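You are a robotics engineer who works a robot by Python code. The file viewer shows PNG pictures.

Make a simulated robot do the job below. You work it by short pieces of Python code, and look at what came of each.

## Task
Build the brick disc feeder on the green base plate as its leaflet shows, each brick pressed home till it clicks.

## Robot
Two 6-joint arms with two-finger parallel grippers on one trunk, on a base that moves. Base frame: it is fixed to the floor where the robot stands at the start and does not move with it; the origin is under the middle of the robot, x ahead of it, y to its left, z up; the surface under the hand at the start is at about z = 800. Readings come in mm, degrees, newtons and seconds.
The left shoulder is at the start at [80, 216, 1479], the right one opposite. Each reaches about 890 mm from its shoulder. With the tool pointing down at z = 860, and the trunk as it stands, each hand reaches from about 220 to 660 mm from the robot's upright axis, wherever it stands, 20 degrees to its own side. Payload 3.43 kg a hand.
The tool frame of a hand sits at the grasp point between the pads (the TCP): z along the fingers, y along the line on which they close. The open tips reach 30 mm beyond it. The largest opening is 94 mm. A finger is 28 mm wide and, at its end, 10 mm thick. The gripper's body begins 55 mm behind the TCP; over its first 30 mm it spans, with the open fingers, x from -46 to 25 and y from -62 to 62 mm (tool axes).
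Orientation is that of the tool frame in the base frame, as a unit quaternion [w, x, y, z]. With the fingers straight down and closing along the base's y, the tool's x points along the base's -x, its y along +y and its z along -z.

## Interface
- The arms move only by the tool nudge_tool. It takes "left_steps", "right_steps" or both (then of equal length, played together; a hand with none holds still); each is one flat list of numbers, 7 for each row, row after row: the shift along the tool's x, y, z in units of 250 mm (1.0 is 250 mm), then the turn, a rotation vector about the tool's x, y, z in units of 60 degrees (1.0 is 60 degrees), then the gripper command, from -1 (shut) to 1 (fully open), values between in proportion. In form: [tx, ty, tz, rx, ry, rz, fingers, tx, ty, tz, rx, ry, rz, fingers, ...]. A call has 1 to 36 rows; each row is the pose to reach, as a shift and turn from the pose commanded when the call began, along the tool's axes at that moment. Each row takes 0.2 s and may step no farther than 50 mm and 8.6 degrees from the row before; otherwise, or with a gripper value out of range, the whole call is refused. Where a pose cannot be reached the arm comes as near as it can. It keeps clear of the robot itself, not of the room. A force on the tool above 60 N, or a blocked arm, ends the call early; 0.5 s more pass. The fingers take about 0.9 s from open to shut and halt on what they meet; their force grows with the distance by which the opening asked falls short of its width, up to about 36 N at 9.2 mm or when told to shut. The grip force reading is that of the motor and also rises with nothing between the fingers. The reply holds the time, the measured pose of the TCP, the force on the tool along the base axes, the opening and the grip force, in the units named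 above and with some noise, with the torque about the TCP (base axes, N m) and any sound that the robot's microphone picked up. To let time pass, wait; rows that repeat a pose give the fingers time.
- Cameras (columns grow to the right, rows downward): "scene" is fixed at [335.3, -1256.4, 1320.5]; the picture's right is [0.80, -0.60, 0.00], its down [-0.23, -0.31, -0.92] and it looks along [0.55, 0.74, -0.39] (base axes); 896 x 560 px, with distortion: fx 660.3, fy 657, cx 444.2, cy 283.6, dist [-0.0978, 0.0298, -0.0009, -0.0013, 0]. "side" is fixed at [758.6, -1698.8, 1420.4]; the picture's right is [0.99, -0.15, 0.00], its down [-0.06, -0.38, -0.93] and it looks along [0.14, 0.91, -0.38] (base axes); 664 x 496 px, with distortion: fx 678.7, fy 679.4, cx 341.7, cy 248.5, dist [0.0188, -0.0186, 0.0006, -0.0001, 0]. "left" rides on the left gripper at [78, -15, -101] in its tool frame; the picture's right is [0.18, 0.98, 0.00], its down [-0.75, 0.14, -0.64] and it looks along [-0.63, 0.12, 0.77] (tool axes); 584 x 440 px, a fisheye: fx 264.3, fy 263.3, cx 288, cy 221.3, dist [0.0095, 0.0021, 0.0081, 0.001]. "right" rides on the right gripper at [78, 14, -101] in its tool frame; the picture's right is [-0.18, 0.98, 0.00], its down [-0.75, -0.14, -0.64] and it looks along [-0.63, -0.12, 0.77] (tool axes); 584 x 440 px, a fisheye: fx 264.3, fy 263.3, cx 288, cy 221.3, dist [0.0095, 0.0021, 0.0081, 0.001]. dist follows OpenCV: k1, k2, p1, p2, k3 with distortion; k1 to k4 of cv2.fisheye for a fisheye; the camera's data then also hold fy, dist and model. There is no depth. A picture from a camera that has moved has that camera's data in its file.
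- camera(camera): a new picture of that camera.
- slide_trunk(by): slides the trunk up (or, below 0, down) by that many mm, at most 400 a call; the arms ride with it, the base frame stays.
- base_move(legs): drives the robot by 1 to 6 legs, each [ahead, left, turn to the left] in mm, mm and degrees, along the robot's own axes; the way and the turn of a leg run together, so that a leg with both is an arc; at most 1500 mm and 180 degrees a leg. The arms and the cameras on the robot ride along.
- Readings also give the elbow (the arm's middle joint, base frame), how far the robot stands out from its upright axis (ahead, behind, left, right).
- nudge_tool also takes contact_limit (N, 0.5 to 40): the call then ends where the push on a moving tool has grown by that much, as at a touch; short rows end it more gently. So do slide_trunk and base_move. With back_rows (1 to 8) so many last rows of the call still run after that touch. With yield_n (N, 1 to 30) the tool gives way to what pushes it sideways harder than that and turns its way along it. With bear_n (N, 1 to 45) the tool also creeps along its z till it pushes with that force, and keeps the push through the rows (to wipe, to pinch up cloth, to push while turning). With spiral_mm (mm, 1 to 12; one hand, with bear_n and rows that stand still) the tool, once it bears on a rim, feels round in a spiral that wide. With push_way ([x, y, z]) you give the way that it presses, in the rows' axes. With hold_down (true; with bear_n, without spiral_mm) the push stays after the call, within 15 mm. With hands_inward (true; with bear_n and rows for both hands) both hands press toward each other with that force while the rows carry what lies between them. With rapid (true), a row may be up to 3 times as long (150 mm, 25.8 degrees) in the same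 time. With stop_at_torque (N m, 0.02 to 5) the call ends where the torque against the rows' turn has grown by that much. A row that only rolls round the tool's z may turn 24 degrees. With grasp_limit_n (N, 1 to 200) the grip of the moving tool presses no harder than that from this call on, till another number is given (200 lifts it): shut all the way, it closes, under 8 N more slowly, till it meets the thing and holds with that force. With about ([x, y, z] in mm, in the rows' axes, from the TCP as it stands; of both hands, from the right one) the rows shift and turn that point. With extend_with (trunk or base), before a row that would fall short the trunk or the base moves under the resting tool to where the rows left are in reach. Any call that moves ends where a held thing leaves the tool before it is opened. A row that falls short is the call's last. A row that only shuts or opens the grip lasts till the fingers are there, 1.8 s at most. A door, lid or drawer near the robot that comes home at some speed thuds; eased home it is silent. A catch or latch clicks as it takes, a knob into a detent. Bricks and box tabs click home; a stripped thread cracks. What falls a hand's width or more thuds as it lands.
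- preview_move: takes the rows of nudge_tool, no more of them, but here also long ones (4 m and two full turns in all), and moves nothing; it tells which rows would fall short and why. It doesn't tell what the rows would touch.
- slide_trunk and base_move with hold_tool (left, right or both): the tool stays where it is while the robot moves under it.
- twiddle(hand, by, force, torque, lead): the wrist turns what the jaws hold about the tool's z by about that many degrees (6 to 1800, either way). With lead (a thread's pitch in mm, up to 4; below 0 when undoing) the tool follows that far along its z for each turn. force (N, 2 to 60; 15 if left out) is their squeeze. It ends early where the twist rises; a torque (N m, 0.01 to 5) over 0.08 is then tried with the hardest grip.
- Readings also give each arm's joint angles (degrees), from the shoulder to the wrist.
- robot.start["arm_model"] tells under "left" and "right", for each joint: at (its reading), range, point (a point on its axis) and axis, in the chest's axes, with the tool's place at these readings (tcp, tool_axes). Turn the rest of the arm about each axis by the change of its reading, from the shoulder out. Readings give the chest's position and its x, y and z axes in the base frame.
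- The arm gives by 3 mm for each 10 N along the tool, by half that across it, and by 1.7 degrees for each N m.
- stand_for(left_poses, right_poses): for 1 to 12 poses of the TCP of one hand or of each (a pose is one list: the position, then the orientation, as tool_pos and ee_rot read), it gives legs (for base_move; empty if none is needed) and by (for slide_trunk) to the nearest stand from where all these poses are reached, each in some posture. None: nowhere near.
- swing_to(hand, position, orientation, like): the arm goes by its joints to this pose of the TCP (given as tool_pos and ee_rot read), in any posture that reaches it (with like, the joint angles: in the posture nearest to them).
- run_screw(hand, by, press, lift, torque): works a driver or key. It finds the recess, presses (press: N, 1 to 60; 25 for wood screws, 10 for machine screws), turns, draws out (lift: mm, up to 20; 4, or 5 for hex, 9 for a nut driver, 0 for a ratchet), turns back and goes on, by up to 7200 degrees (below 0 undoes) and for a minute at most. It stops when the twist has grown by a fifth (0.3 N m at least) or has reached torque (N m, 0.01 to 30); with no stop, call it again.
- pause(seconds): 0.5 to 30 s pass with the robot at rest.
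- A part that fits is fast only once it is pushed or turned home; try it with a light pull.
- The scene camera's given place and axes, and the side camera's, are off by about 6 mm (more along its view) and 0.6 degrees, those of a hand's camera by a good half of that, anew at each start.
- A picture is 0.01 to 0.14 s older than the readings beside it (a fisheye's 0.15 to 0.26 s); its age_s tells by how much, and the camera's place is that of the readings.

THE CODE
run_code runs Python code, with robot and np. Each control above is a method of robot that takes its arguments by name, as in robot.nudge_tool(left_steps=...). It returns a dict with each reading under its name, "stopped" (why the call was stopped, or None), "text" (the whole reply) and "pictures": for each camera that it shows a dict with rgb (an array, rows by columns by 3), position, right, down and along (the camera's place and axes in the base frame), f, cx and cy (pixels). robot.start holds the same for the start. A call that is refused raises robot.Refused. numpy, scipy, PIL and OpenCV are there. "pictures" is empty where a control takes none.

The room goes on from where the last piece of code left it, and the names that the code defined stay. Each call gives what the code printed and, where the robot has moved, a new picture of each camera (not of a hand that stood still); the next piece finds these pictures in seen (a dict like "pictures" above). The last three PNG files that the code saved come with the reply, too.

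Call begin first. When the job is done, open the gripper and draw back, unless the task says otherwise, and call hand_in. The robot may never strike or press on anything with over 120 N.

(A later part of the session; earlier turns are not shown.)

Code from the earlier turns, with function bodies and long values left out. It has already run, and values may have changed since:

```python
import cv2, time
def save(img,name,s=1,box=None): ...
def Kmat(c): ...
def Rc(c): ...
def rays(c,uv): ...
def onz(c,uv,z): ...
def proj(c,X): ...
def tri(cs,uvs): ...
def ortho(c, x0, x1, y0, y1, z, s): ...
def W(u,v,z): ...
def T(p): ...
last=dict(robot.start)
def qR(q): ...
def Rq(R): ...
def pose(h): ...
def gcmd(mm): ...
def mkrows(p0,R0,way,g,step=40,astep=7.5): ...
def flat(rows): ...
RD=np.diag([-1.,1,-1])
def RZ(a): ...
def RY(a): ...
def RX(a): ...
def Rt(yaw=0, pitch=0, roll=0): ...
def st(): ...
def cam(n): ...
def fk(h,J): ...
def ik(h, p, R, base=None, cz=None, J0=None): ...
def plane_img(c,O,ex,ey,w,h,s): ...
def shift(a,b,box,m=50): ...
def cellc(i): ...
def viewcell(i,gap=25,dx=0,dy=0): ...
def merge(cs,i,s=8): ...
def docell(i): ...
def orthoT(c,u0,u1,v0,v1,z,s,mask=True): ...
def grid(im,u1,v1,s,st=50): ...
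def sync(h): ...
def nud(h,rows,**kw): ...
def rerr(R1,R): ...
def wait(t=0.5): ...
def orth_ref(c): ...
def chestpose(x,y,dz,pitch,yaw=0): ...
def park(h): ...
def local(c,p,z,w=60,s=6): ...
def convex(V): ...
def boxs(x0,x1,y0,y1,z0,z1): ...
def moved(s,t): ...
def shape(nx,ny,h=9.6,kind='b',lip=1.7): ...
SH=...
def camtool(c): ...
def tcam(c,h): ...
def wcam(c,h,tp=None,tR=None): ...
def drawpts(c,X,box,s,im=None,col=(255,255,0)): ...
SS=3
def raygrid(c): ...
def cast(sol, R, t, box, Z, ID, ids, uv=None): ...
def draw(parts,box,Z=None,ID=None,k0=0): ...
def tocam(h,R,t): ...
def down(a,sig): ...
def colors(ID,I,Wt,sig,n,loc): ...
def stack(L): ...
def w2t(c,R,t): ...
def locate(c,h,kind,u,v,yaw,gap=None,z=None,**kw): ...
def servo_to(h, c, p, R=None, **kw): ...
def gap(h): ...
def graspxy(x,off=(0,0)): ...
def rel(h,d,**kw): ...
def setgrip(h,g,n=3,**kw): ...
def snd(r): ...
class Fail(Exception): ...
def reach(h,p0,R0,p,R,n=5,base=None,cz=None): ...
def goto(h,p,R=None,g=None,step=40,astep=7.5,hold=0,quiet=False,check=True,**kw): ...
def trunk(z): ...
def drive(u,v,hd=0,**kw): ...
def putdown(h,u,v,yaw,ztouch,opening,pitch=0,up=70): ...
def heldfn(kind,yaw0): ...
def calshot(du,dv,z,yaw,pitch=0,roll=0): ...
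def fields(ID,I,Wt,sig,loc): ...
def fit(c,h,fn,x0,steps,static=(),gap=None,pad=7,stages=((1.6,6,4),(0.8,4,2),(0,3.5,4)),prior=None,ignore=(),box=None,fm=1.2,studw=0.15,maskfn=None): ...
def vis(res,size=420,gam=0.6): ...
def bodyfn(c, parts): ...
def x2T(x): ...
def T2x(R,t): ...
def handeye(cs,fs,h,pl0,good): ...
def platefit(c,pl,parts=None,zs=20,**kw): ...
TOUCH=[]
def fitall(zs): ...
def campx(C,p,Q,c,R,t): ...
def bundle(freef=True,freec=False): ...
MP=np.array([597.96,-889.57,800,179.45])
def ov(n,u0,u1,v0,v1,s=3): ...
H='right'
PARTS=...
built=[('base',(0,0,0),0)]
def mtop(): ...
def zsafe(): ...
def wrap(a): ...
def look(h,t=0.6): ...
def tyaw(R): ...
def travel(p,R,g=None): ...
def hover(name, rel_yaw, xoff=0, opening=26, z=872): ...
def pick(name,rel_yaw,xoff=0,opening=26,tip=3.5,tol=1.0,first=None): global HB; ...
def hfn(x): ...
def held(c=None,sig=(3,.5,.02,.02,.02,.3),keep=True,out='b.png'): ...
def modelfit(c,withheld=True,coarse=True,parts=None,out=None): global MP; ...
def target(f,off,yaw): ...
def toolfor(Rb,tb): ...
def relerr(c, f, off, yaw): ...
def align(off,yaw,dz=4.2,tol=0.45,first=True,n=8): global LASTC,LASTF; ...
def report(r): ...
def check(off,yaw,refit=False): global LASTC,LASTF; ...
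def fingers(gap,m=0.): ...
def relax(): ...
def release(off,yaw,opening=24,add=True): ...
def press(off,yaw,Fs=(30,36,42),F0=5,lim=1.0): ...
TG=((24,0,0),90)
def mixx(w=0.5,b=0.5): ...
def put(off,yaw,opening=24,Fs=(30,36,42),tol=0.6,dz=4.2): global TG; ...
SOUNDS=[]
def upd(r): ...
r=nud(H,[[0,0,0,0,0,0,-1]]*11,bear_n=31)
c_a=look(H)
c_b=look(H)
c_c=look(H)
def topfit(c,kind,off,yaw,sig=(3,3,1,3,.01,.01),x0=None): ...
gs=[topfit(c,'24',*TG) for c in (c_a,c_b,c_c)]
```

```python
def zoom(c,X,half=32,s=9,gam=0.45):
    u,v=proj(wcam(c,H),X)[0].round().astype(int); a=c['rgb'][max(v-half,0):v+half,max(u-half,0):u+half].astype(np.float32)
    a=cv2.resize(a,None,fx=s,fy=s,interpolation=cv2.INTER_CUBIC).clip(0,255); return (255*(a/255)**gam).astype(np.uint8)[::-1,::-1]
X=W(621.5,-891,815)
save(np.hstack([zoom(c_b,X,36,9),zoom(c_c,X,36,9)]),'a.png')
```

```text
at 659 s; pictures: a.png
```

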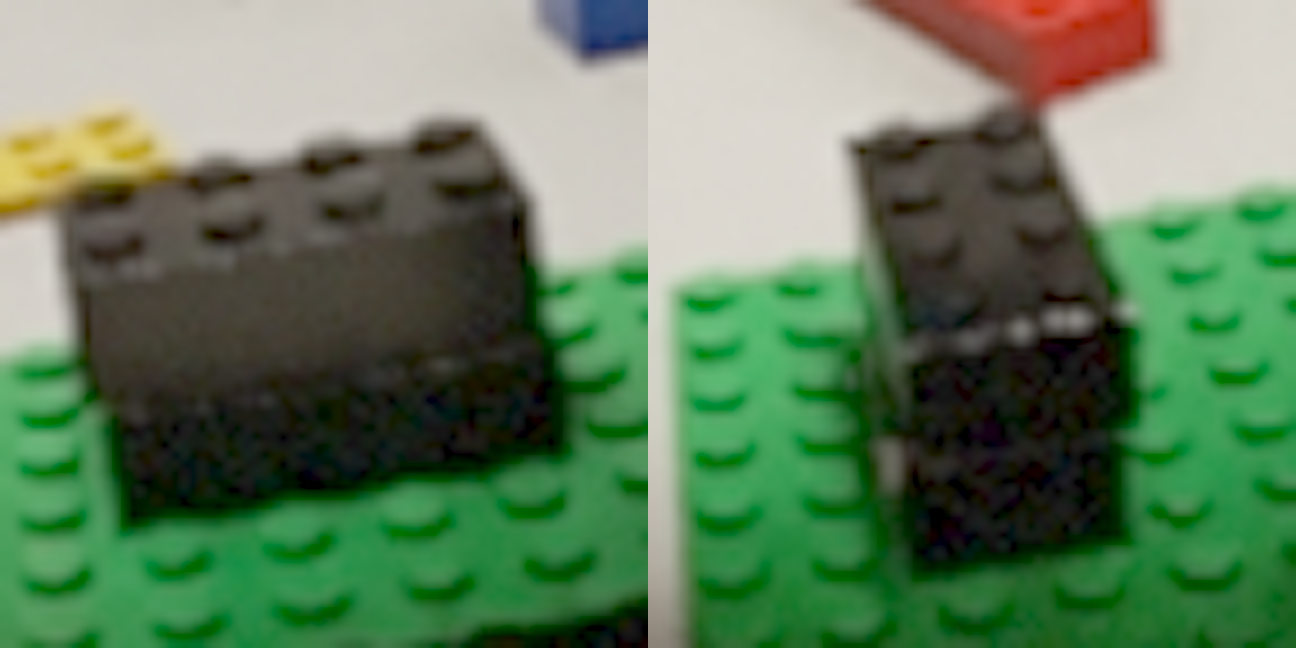

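```python
goto(H,W(622,-885,885),Rt(-90,0))
off,yaw=TG
Rb,tb=target(dict(x=[MP[0],MP[1],800,MP[3],0,0]),np.array(off)+[0.8,-0.8,1.7],yaw+1.5)
Rg=Rt(tyaw(Rb@RD) if abs(wrap(tyaw(Rb@RD)+90))<90 else wrap(tyaw(Rb@RD)+180)); print(tyaw(Rg))
goto(H,tb+[0,0,46],Rg,g=gcmd(30),step=12,hold=2)
for it in range(4):
    c=look(H); f=modelfit(c,withheld=False,parts=built+[('24',(off[0]+.8,off[1]-.8,off[2]+3.2+1.7),yaw+1.5)]); Rb,tb=target(f,np.array(off)+[0.8,-0.8,1.7],yaw+1.5)
    d=c['tR'].T@(tb-c['tp']); print(d)
    if abs(d[2]-33.5)<0.9 and abs(d[0])<1.5 and abs(d[1])<1.5: break
    servo_to(H,c,tb+[0,0,33.5],Rg,step=3,contact_limit=3)
r=setgrip(H,-1,2); print(gap(H)); c=look(H); f=modelfit(c,withheld=True); Rb,tb=target(f,np.array(off)+[0.8,-0.8,1.7],yaw+1.5); d=c['tR'].T@(tb-c['tp']); print('closed',d)
HB['x']=np.array([d[0],0,d[2],0,0,0]); HB['pre']=d
rel(H,(0,0,10),step=4); goto(H,W(640,-800,885)); f=held()
```

```text
-90.23142196811081
[ 1.1  -0.57 47.58]
[-1.57 -0.19 31.98]
[ 0.43  0.72 33.75]
14.8
closed [ 0.28  0.61 33.56]
held [ 0.11 -0.11 33.56 -0.    0.    0.14] sd [0.04 0.09 0.02] rms 7.0 gap 14.8
at 670 s; pictures: scene, right, side, b.png
```

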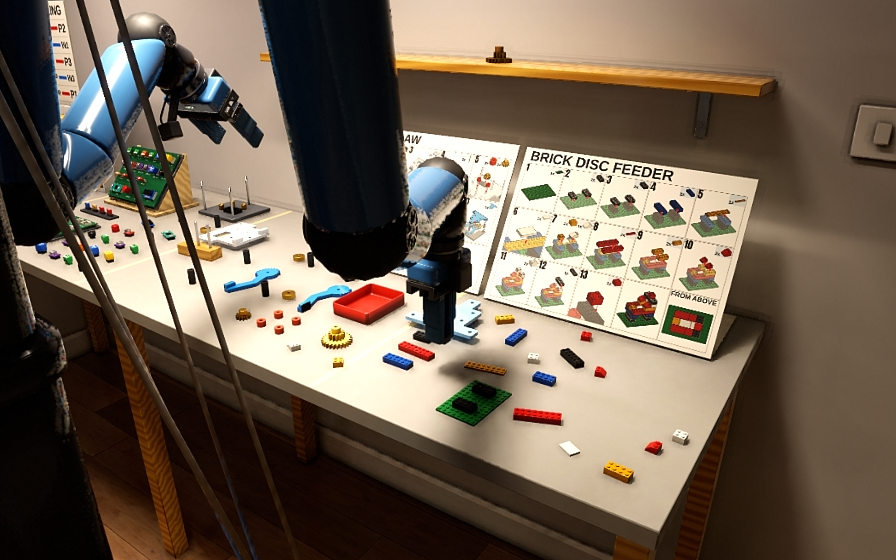

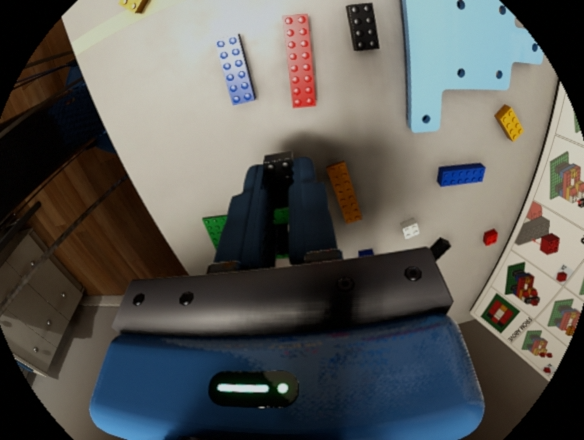

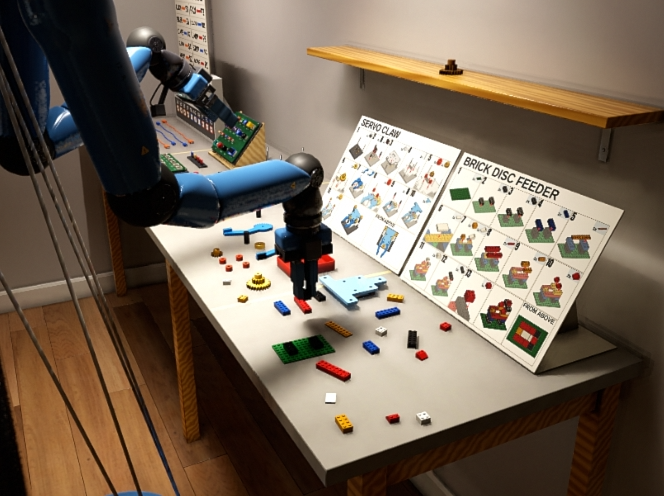

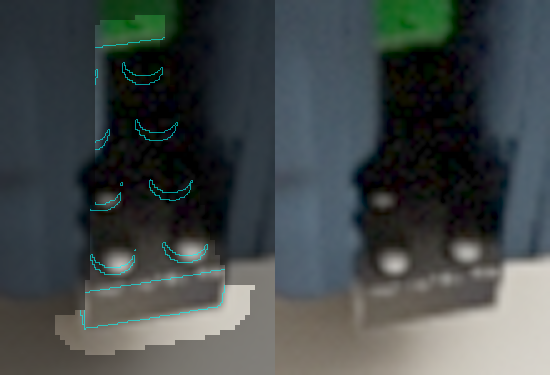

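```python
TRIES=[]
def clicks(n0): return sum('click' in s for t,s in SOUNDS[n0:])
def aim(off,yaw,goal=(0,0),dz=3.6,tol=0.6,n=7,coarse=False,verbose=False):
    global LASTC,LASTF
    for it in range(n):
        c=look(H); f=modelfit(c,coarse=coarse and it==0); e=relerr(c,f,off,yaw); LASTC,LASTF=c,f; q=e[:2]-goal
        if verbose: print(it,'err',e,'model',f['x'][:4],'rms',round(f['rms'],1))
        if np.hypot(*q)<tol and abs(e[3])<0.6 and 2.0<e[2]<dz+2: break
        if np.hypot(*q)>7 or abs(e[3])>5: save(vis(f,560,.55),'a.png'); raise Fail(f'far off {e}')
        if it==n-1: break
        p,R=toolfor(*target(f,off,yaw)); p=p+[0,0,dz+(3 if e[2]>dz+10 else 0)]+R[:,0]*goal[0]+R[:,1]*goal[1]
        if np.linalg.norm(p-c['tp'])<1.3: p[2]+=(1.2 if e[2]<dz+.6 else -1.2)
        servo_to(H,c,p,R,step=6,**(dict(contact_limit=3) if (p-c['tp'])[2]<-3 else {}))
    return e,it
def quick(off,yaw):
    global LASTC,LASTF
    c=look(H); f=modelfit(c,coarse=False); LASTC,LASTF=c,f; return relerr(c,f,off,yaw)
def attempt(off,yaw,goal,F=30,F0=4,**kw):
    n0=len(SOUNDS); e0,it=aim(off,yaw,goal,**kw)
    nud(H,[[0,0,0,0,0,0,-1]]*9,bear_n=F0); e1=quick(off,yaw); f1=last[H+'_mean force']
    e2=None
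    if np.hypot(*(e1[:2]-goal))<1.6 and e1[2]<3.0:
        r=nud(H,[[0,0,0,0,0,0,-1]]*11,bear_n=F); e2=quick(off,yaw)
    ck=clicks(n0); TRIES.append((HB['name'],e0,e1,e2,ck)); print('try',it,'hover',e0,'touch',e1,f1[2],'press',e2,last[H+'_mean force'],'CLICK' if ck else '')
    return ck
def unpress():
    relax(); rel(H,(0,0,3),step=1.5)
p,R=toolfor(*target(dict(x=[MP[0],MP[1],800,MP[3],0,0]),*TG)); travel(p+[0,0,20],R)
for k,goal in enumerate([(0,0),(-.3,.5),(0.6,0.3),(0.3,-.6)]):
    ck=attempt(*TG,np.array(goal),coarse=(k==0))
    if ck: break
    unpress()
save(vis(LASTF,560,.55),'a.png')
```

```text
>> 684.8 heard: click
try 5 hover [ 0.05 -0.24  4.78 -0.22] touch [-0.25 -0.08  1.44 -0.28] 3.06 press [-0.25  0.01  0.01 -0.3 ] [-4.01, -5.26, 29.38] CLICK
at 685 s; pictures: scene, right, left, side, a.png
```

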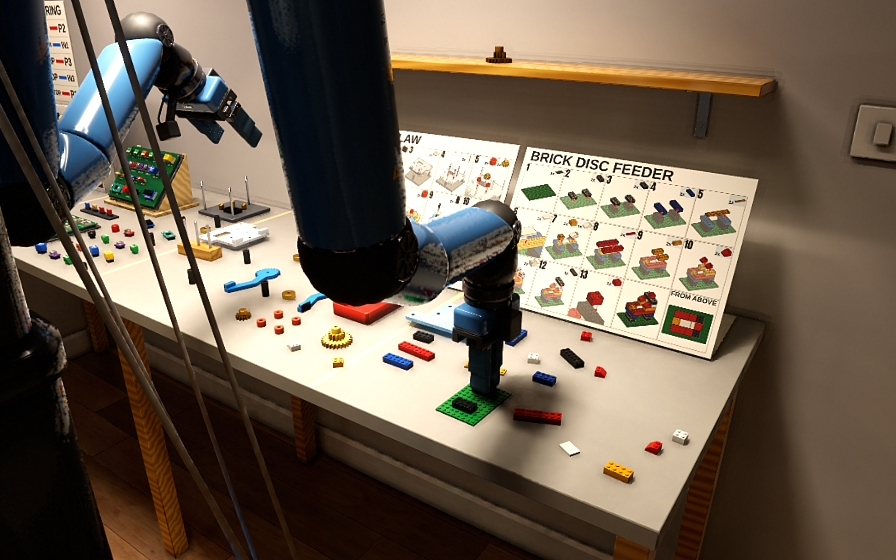

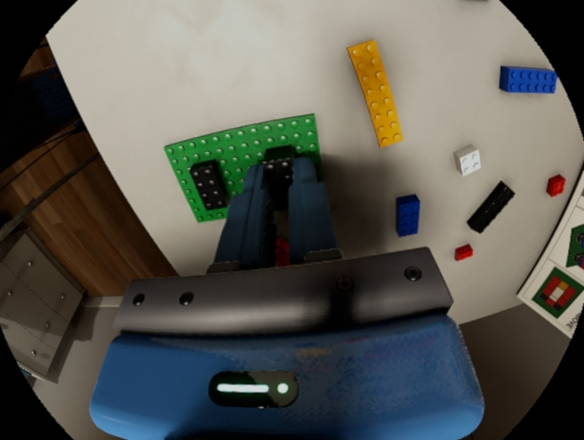

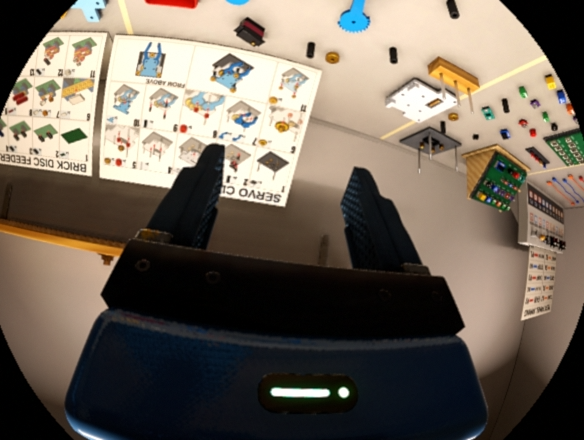

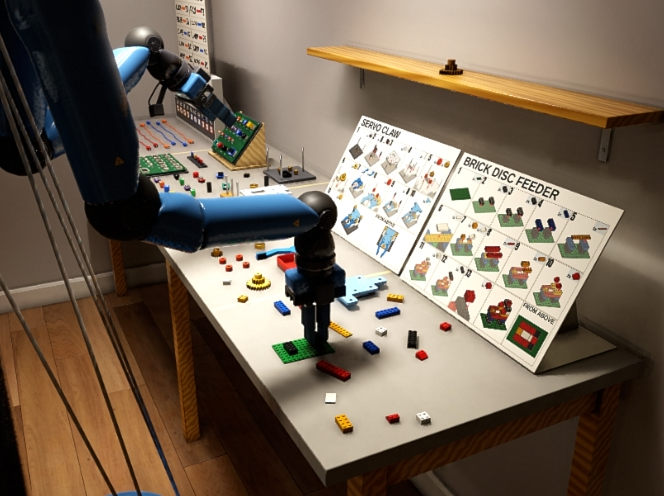

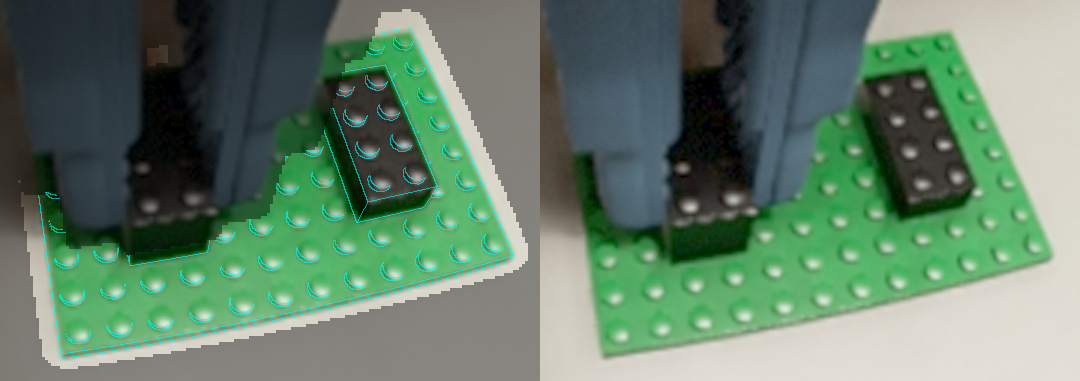

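```python
release(*TG)
GOALS=[(0,0),(0,0),(-.6,0),(.6,0),(0,0),(-1.0,0),(1.0,0),(0,.5),(0,-.5)]
def put(off,yaw,opening=24,F=30,goals=GOALS,go=True,rel_=True,**kw):
    global TG; TG=(off,yaw)
    if go:
        HB['x'][5]=-0.15
        p,R=toolfor(*target(dict(x=[MP[0],MP[1],800,MP[3],0,0]),off,yaw)); print('tool yaw',round(tyaw(R),1)); travel(p+[0,0,18],R)
    for k,goal in enumerate(goals):
        ck=attempt(off,yaw,np.array(goal),F=F,coarse=(k==0 and go),**kw)
        if ck: break
        e1=TRIES[-1][2]
        if TRIES[-1][3] is None and e1[2]>3: relax(); save(vis(LASTF,560,.55),'a.png'); raise Fail('stands high')
        dzb=e1[2]-1.7
        if abs(dzb)>0.15 and abs(dzb)<1.5:
            HB['x'][2]+=dzb; HB['x'][0]-=dzb*(76.6-HB['x'][0])/(HB['x'][2]+99); print('  depth in hand corrected',round(dzb,2))
        unpress()
    save(vis(LASTF,500,.55),'a.png')
    if ck and rel_: release(off,yaw,opening)
    return ck
f=pick('blackA',0,opening=24); mixx(b=0.1)
print(put((24,0,9.6),90))
```

```text
relaxed [0.25, -0.41, 2.62]
model [ 597.98 -889.77  798.44  178.      0.     -0.  ] rms 9.7
hover blackA [ 707.77 -720.11  -87.53] moved [ 0.77 -2.11  0.47] rms 9.1 [6. 4. 3.]
aligned 1 [-0.45 -1.14 -2.43] rms 9.0
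before closing [-0.22 -0.62 33.97] dyaw -0.9 rms 10.9
gap 14.4 35.7 [0.7, -0.1, -0.3] []
held [ 0.11 -0.23 33.98 -0.    0.01  0.16] sd [0.04 0.1  0.02] rms 9.7 gap 14.4
tool yaw -92.2
try 2 hover [ 0.37 -0.11  3.3   0.  ] touch [ 0.42  0.26  1.8  -0.02] 5.87 press [ 0.44  0.36  1.5  -0.02] [-4.2, -3.81, 30.3] 
relaxed [-0.85, -0.15, 2.88]
   >> 726.4 heard: click
try 3 hover [-0.39 -0.24  3.3  -0.35] touch [-0.53 -0.12  1.2  -0.03] 3.35 press [-0.56 -0.07 -0.29  0.01] [-2.85, -3.02, 30.65] CLICK
relaxed [-0.01, -0.71, 2.92]
model [ 598.72 -889.66  799.81  177.87   -0.     -0.  ] rms 9.1
1
at 734 s; pictures: scene, right, left, side, b.png, a.png, c.png
```

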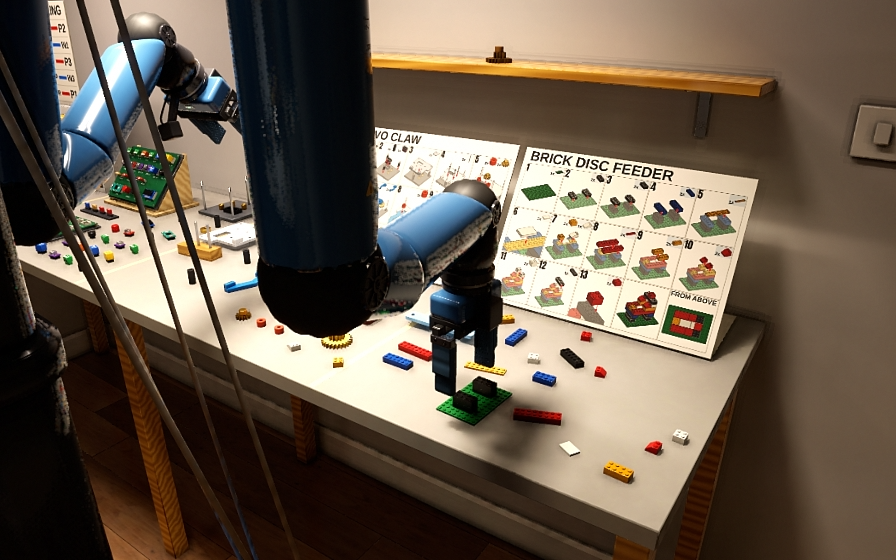

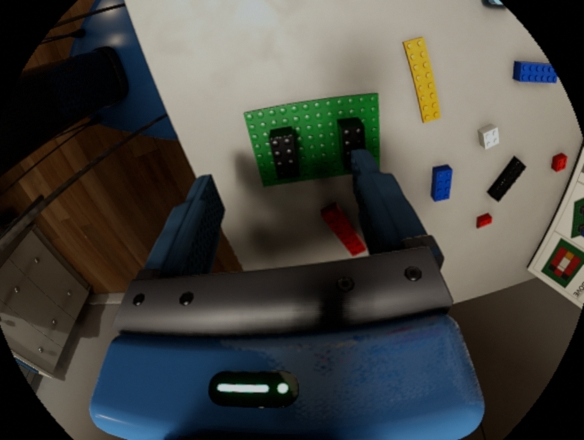

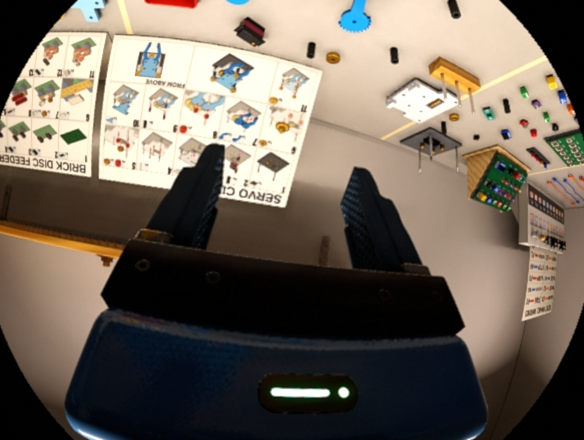

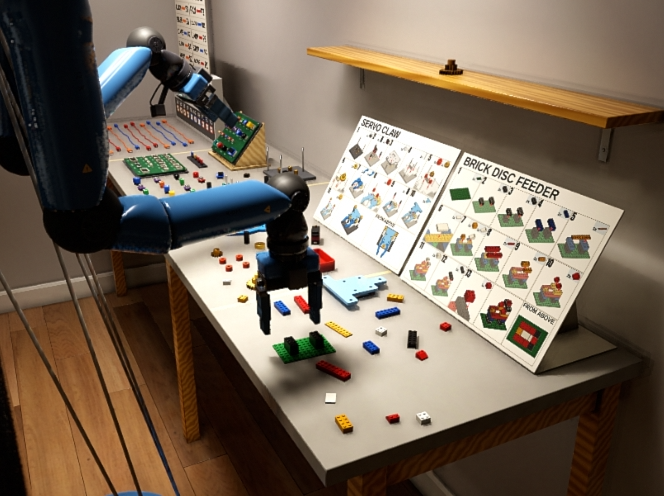

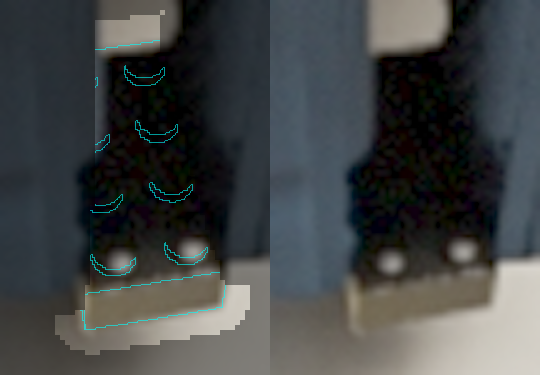

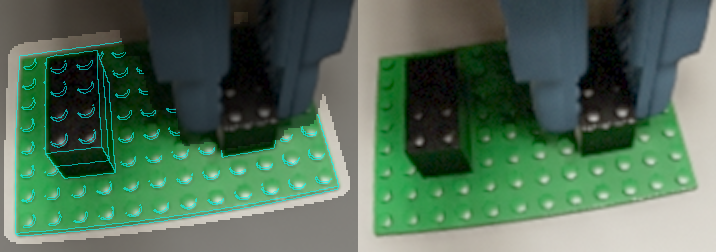

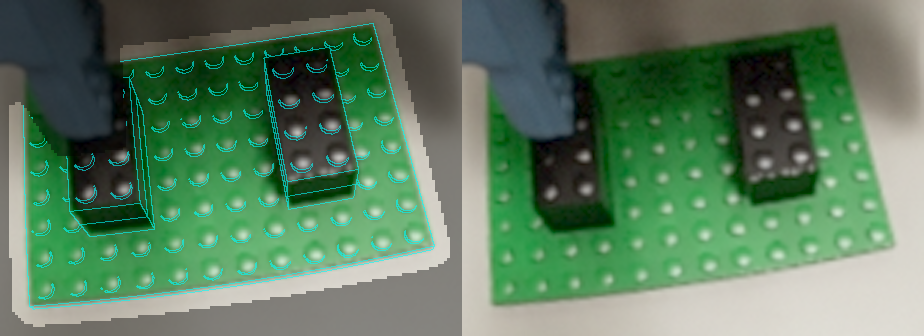

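```python
TOPI={}
def fields(ID,I,Wt,sig,loc):
    gs,inv=np.unique(ID,return_inverse=True); inv=inv.reshape(ID.shape); H_,Wd=I.shape[:2]
    ms=[down((inv==k).astype(np.float32),sig) for k in range(len(gs))]
    F=np.zeros((len(gs)+1,H_,Wd,3),np.float32); mean=I[Wt>0].mean(0); F[:]=mean; info=[]
    area=np.array([(m*Wt).sum() for m in ms]); part=np.where(gs>=2,(gs-2)//24,-1-gs); tie={}
    for k,m in enumerate(ms):
        ys,xs=np.where(m>0.01)
        if len(ys)==0: info.append(None); continue
        mx=m.max(); thin=mx<0.93 and gs[k]>=2; L=loc if mx>0.9 else 2.5*loc
        sl=(slice(max(ys.min()-6,0),ys.max()+7),slice(max(xs.min()-6,0),xs.max()+7))
        w=((m/mx)**(6 if mx>0.9 else 2)*Wt)[sl]
        if w.sum()>0.3: F[k]=(I[sl]*w[...,None]).sum((0,1))/w.sum()
        def sm(a,L=L): return cv2.GaussianBlur(a,(0,0),L)+0.02*cv2.blur(a,(int(8*L)|1,)*2)
        den=sm(w*np.maximum(m[sl],0.45))+2e-3*w.max()+1e-6
        info.append((sl,w,den,sm))
        if thin and THIN:
            j=np.where(part==part[k])[0]; j=j[np.argmax(area[j])]
            if j!=k and ms[j].max()>0.95: tie[k]=[j,0.75]
    for it in range(4):
        for k,(j,a) in tie.items(): F[k]=a*F[j]
        if it==3: break
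        M=np.zeros_like(I)
        for k,q in enumerate(info):
            if q: M[q[0]]+=ms[k][q[0]][...,None]*F[k][q[0]]
        r=I-M
        for k,q in enumerate(info):
            if not q: continue
            sl,w,den,sm=q
            if k in tie:
                if it:
                    B=ms[k][sl][...,None]*F[tie[k][0]][sl]; tie[k][1]=float(np.clip(tie[k][1]+0.7*(B*r[sl]*w[...,None]).sum()/((B*B*w[...,None]).sum()+1e-3),0.3,1.05))
            else: F[k][sl]=np.clip(F[k][sl]+(1.0 if it==0 else 0.7)*sm(r[sl]*w[...,None])/den[...,None],0,255)
    lut=np.full(max(4000,ID.max()+1),len(gs)); lut[gs]=np.arange(len(gs)); F[-1]=I
    yy,xx=np.mgrid[:ID.shape[0],:ID.shape[1]]; off=(yy//SS)*Wd+xx//SS; Ff=F.reshape(-1,3)
    return lambda ID_:down(Ff[lut[ID_]*(H_*Wd)+off],sig)
cc=look(H)
for THIN in (False,True):
    f=modelfit(LASTC,parts=built[:-1]); print(THIN,relerr(LASTC,f,*TG),f['rms'])
    f=modelfit(cc,withheld=False); print(f['x'],f['rms'])
    g=fit(TOUCH[0],'right',bodyfn(TOUCH[0],built[:1]),[598,-889.5,800,-.6,0,0],[.3,.3,.4,.3,.6,.6],gap=75,fm=1.5,pad=5,stages=((0.6,4,4),(0,3,4)),prior=([598,-889.5,800,-.6,0,0],[5,5,5,3,.01,.01])); print(TOUCH[0]['tR'].T@(W(*g['x'][:3])-TOUCH[0]['tp']),g['rms'])
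save(vis(f,700,.6),'a.png')
```

```text
False [-0.56 -0.07 -0.29 -0.  ] 6.325845241546631
[ 598.75 -889.68  799.79  177.86   -0.     -0.  ] 9.1256742477417
[ 6.11  0.71 29.91] 6.968488693237305
True [-0.51 -0.08 -0.25 -0.04] 6.503594398498535
[ 598.76 -890.39  799.51  177.74    0.01   -0.01] 7.289057731628418
[ 5.26  0.69 30.66] 6.742250919342041
at 734 s; pictures: scene, side, a.png
```

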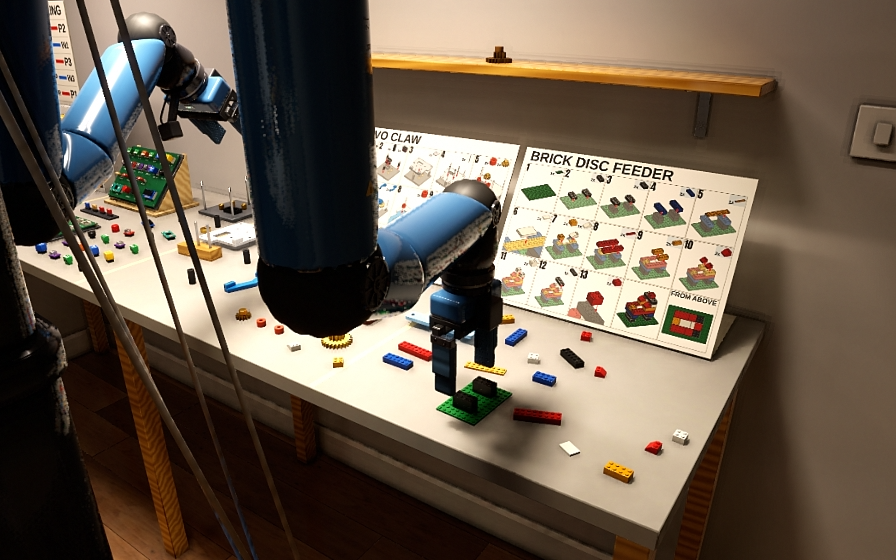

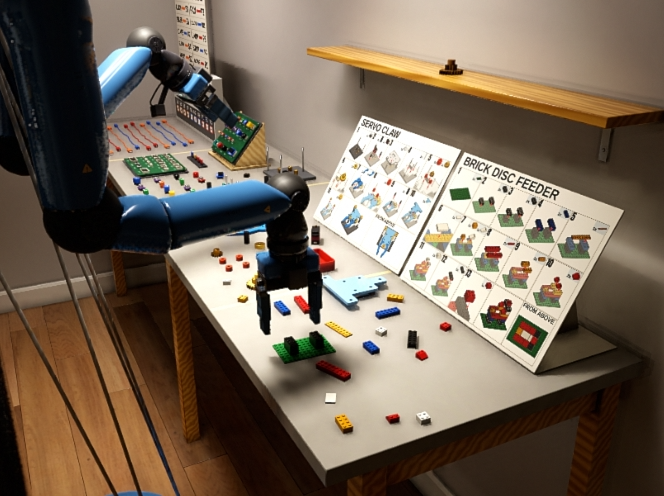

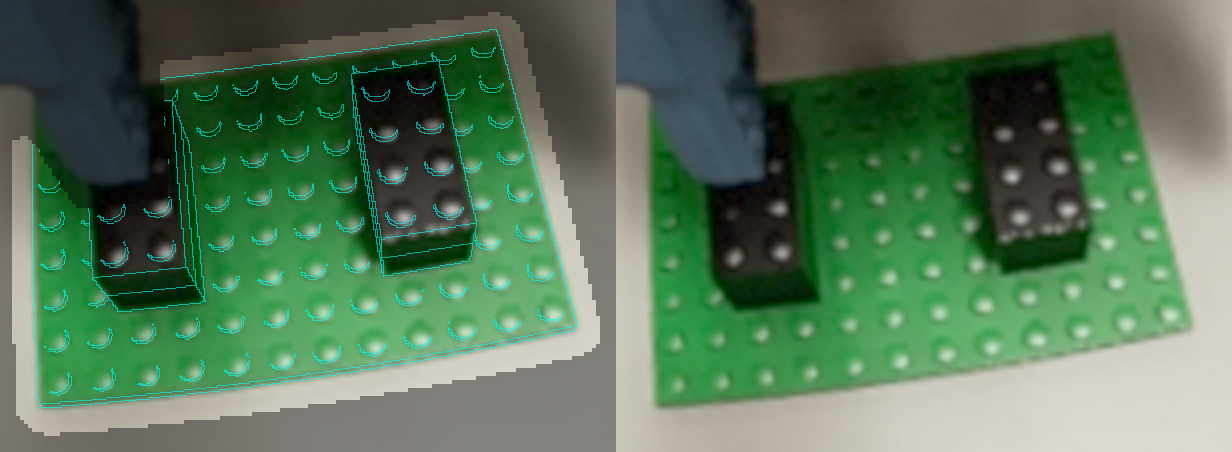

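```python
THIN=True
GOALS=[(-.2,0),(-.2,0),(-.8,0),(.4,0),(-.2,0),(-1.2,0),(.9,0),(-.2,.5),(-.2,-.5)]
f=pick('blueA',180); mixx(b=0)
print(put((-24,0,19.2),90,goals=GOALS))
```

```text
hover blueA [ 621.02 -735.52   90.56] moved [ 0.02 -1.52  0.56] rms 10.2 [10. 25. 64.]
aligned 1 [ 0.79 -0.83  0.86] rms 13.4
before closing [ 1.   -1.77 32.5 ] dyaw -2.5 rms 15.7
gap 14.6 36.1 [-0.9, 0.1, 0.4] []
held [ 1.21  0.07 32.51 -0.    0.   -0.33] sd [0.04 0.03 0.02] rms 9.9 gap 14.6
tool yaw 87.6
try 3 hover [-0.42 -0.05  4.99 -0.34] touch [ 0.26  0.75  2.16 -0.34] 6.06 press [ 0.29  0.56  2.04 -0.45] [-4.02, -4.19, 29.32] 
  depth in hand corrected 0.46
relaxed [0.66, 0.02, 2.49]
   >> 774.2 heard: click
try 3 hover [-0.11  0.28  3.98  0.  ] touch [-0.3   0.15  1.24 -0.16] 3.25 press [-0.42  0.08 -0.34 -0.13] [-4.18, -5.37, 29.33] CLICK
relaxed [0.08, -0.08, 2.56]
model [ 599.49 -889.53  799.33  177.93   -0.      0.  ] rms 15.0
1
at 781 s; pictures: scene, right, side, b.png, a.png, c.png
```

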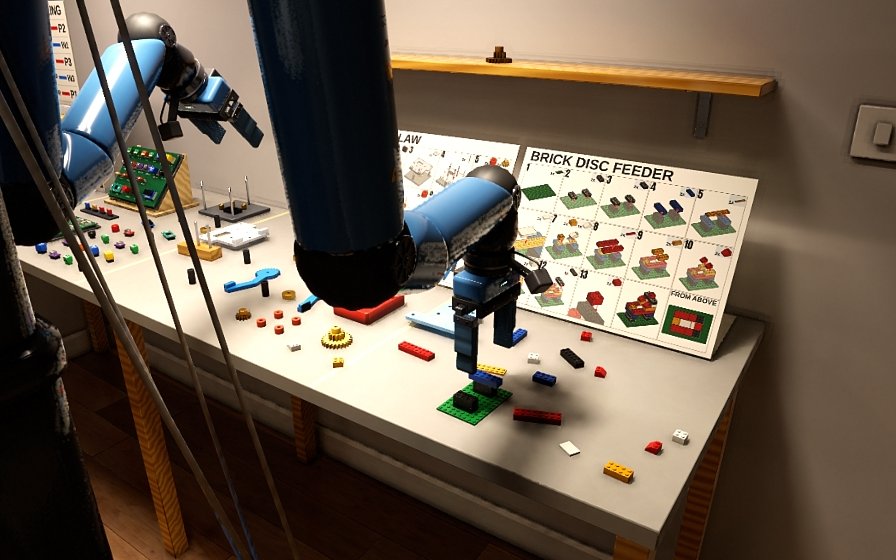

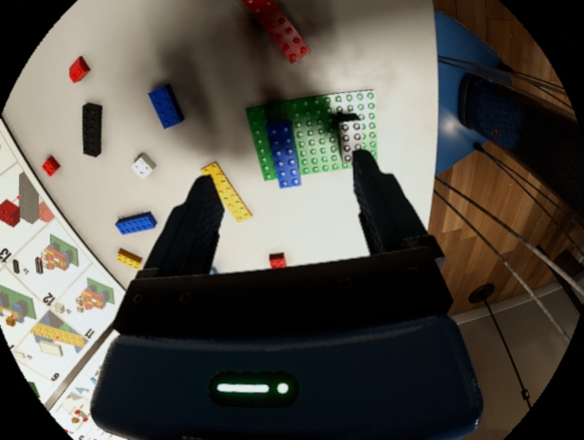

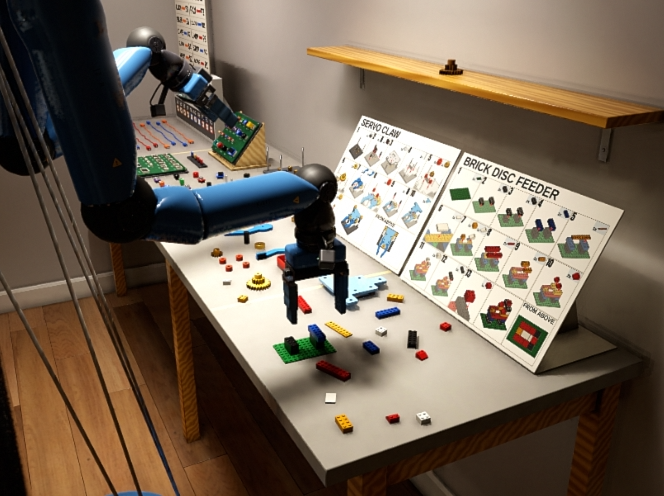

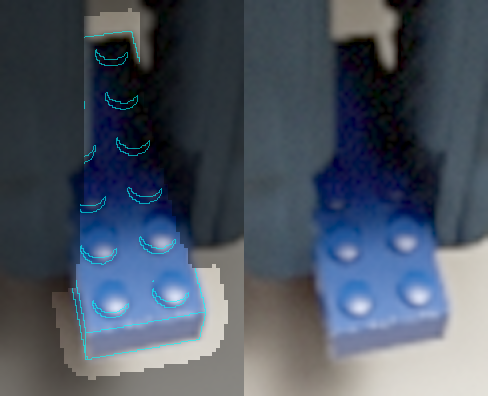

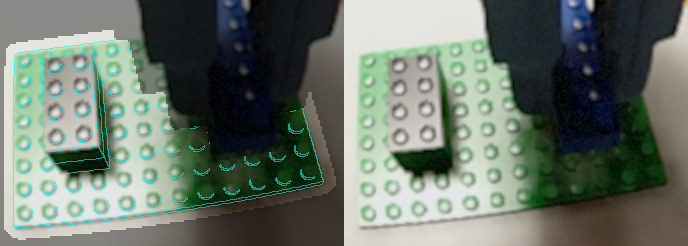

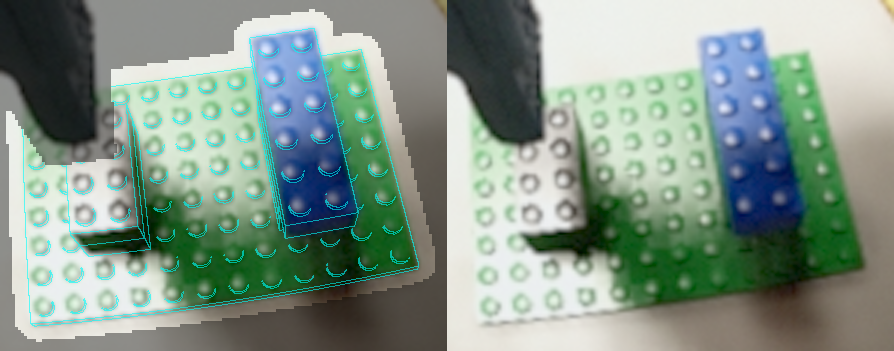

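```python
def symyaw(yaw,want):
    best=None
    opts=(0,90,180,270) if HB['kind']=='22' else (0,180)
    for a in opts:
        t=tyaw(toolfor(*target(dict(x=[MP[0],MP[1],800,MP[3],0,0]),(0,0,0),yaw+a))[1])
        if best is None or abs(wrap(t-want))<best[0]: best=(abs(wrap(t-want)),yaw+a)
    return best[1]
def chestfor(name,yaw):
    _,u,v,y=PARTS[name]
    for cz in range(1490,1270,-10):
        J,e,_=ik(H,W(u,v,826),Rt(yaw),None,cz,J0=[0,30,0,60,0,-90,0])
        if e<.3 and J[3]>32: return cz
    raise Fail('too far')
def lower_for(name,yaw):
    cz=chestfor(name,yaw); dz=cz-last['chest position'][2]; print('chest',cz)
    if dz<-15:
        _,u,v,y=PARTS[name]; travel(W(u-50,v,zsafe()),Rt(yaw,0))
        r=upd(robot.slide_trunk(by=float(dz),hold_tool='right')); wait(); sync('left'); sync('right')
        if r['stopped']: raise Fail(r['stopped'])
def raise_back():
    if last['chest position'][2]<1470: trunk(1488)
lower_for('blueB',0)
f=pick('blueB',0); mixx(b=0); raise_back()
print(put((24,0,19.2),symyaw(90,-90),goals=GOALS))
```

```text
chest 1430
hover blueB [ 796.48 -846.46    0.23] moved [ 1.48 -1.46  0.23] rms 7.9 [ 13.  45. 112.]
aligned 2 [ 0.83  0.23 -1.04] rms 9.7
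before closing [ 0.34 -0.39 34.21] dyaw -0.8 rms 9.4
gap 14.4 36.0 [-0.5, -0.9, -0.1] []
held [-0.35 -0.4  34.22  0.    0.01 -0.37] sd [0.05 0.05 0.02] rms 7.4 gap 14.4
tool yaw -92.2
   >> 810.2 heard: click
try 2 hover [ 0.24 -0.28  3.13 -0.12] touch [ 0.32 -0.28  1.53 -0.02] 5.31 press [ 0.33 -0.23  0.18  0.03] [-2.94, -3.27, 30.29] CLICK
relaxed [-0.09, -0.22, 2.78]
model [ 599.65 -891.16  799.97  177.65    0.      0.  ] rms 7.8
1
at 817 s; pictures: scene, right, side, b.png, a.png, c.png
```

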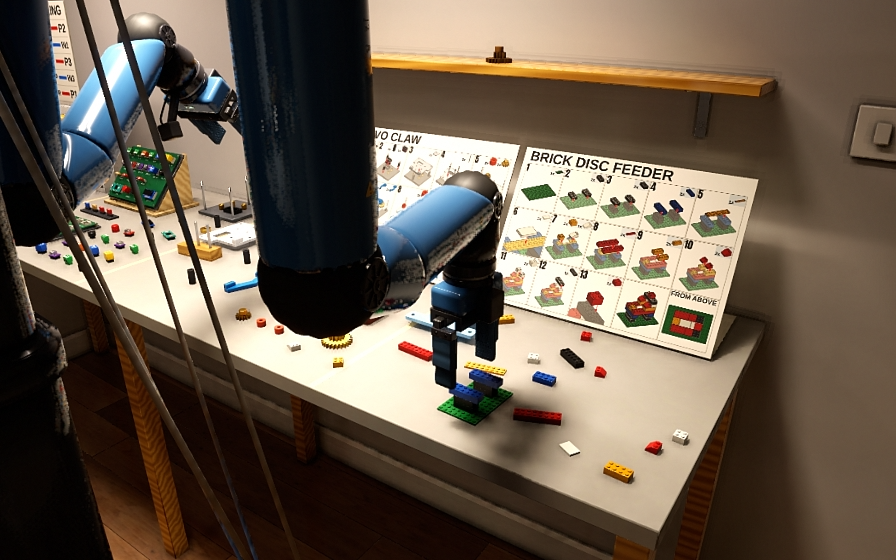

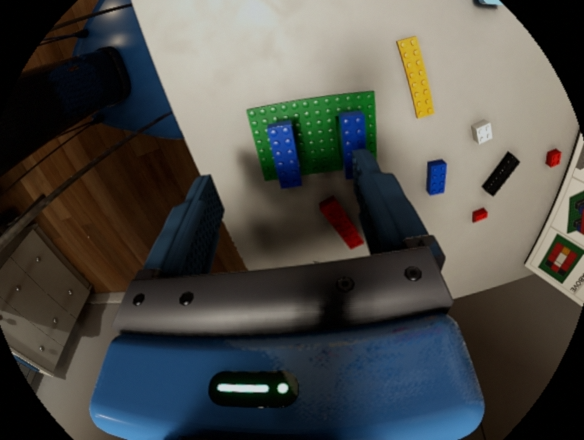

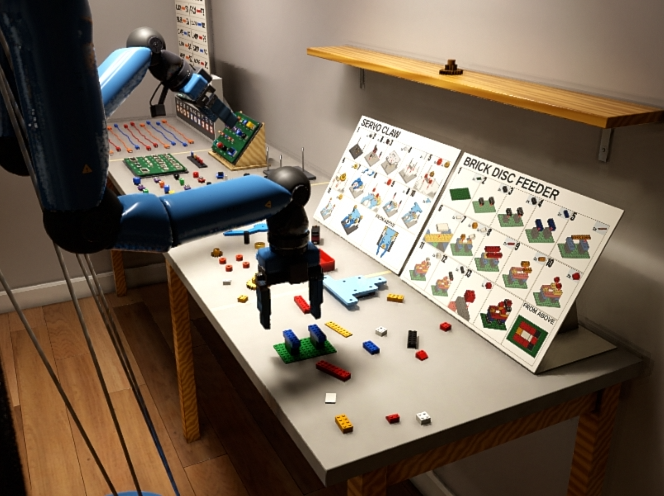

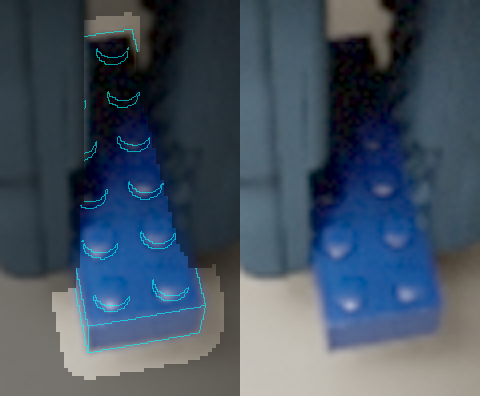

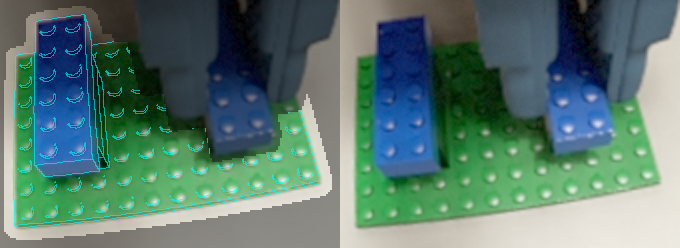

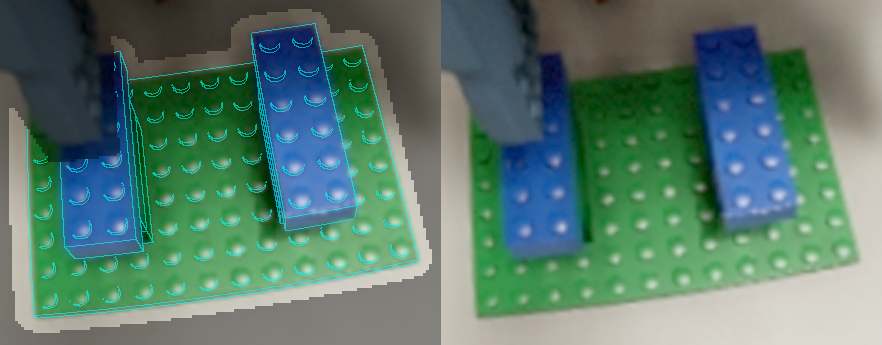

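```python
f=pick('yplate',0,tip=0,tol=0.8); mixx(b=0); print(HB)
```

```text
goto off right 5.1 0.4
hover yplate [ 685.22 -854.55  -78.  ] moved [ 1.22 -0.55 -0.  ] rms 5.9 [197. 154.  32.]
aligned 2 [ 0.29  0.13 -0.3 ] rms 7.1
before closing [ 0.82  1.45 30.  ] dyaw 0.1 rms 7.0
gap 14.9 35.9 [0.0, 0.8, 1.4] []
held [ 0.39 -0.13 30.   -0.    0.   -0.19] sd [0.06 0.04 0.02] rms 6.7 gap 14.9
{'name': 'yplate', 'kind': 'p28', 'ry': 0, 'x': array([ 0.61, -0.13, 30.  , -0.  ,  0.  , -0.19]), 'pre': array([ 0.82,  1.45, 30.  ])}
at 829 s; pictures: scene, right, side, a.png, b.png
```

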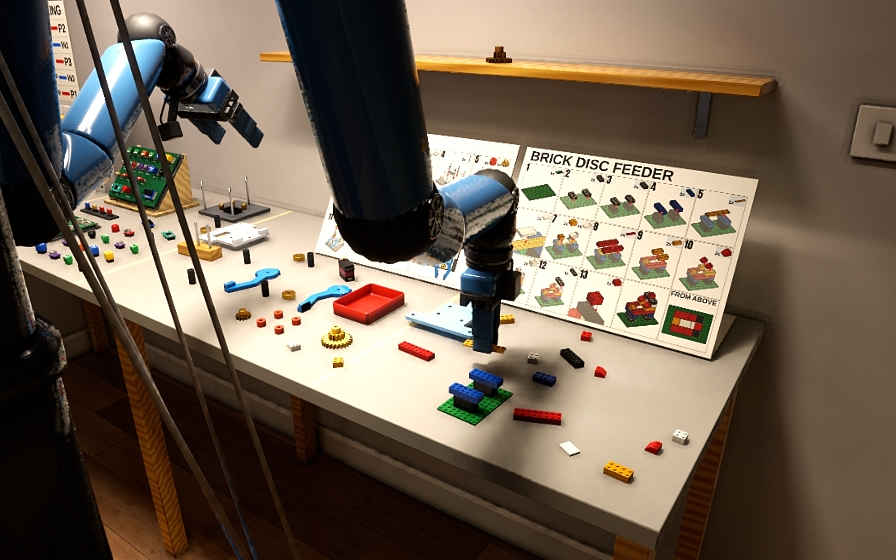

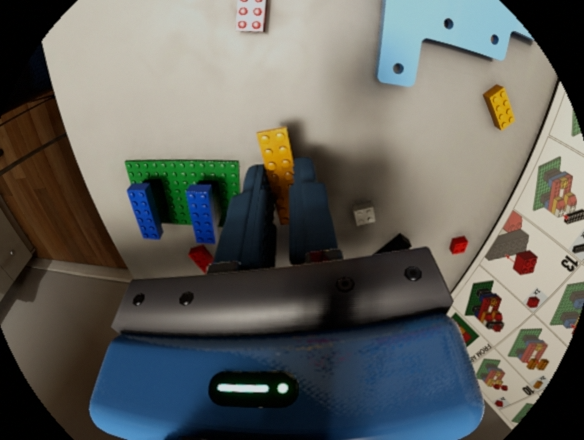

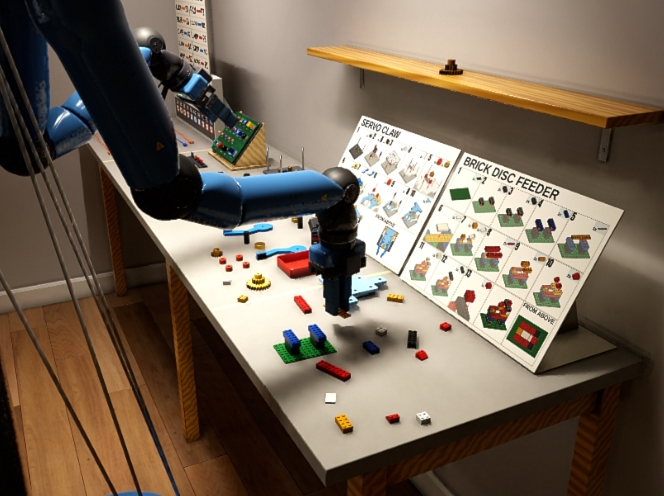

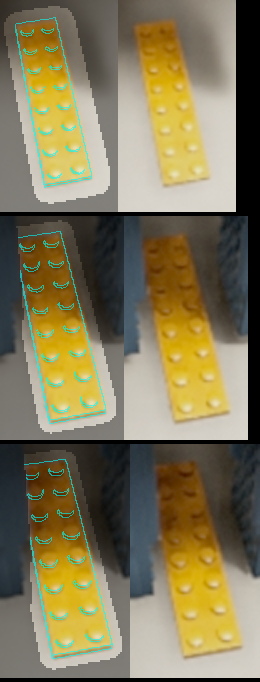

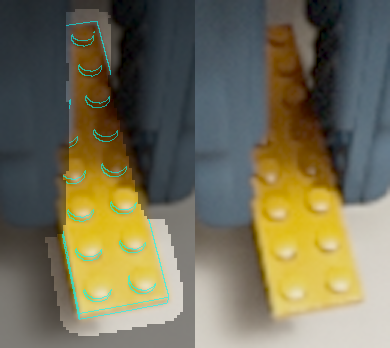

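```python
ck=put((0,0,28.8),symyaw(0,0),goals=GOALS[:5],rel_=False); print(ck,SOUNDS[-3:])
```

```text
tool yaw -2.5
try 2 hover [-0.62  0.18  3.64  0.12] touch [-0.6   0.17  1.35  0.12] 5.76 press [-0.73  0.23 -0.34  0.12] [-3.14, -2.68, 28.93] 
  depth in hand corrected -0.35
relaxed [0.2, -0.97, 2.63]
   >> 852.3 heard: click
try 2 hover [-0.22  0.07  3.87  0.25] touch [-0.05 -0.07  0.07  0.1 ] 3.22 press [-0.23 -0.02 -2.28  0.11] [-3.58, -3.09, 28.47] CLICK
1 [(774.2, 'heard: click'), (810.2, 'heard: click'), (852.3, 'heard: click')]
at 853 s; pictures: scene, right, side, a.png
```

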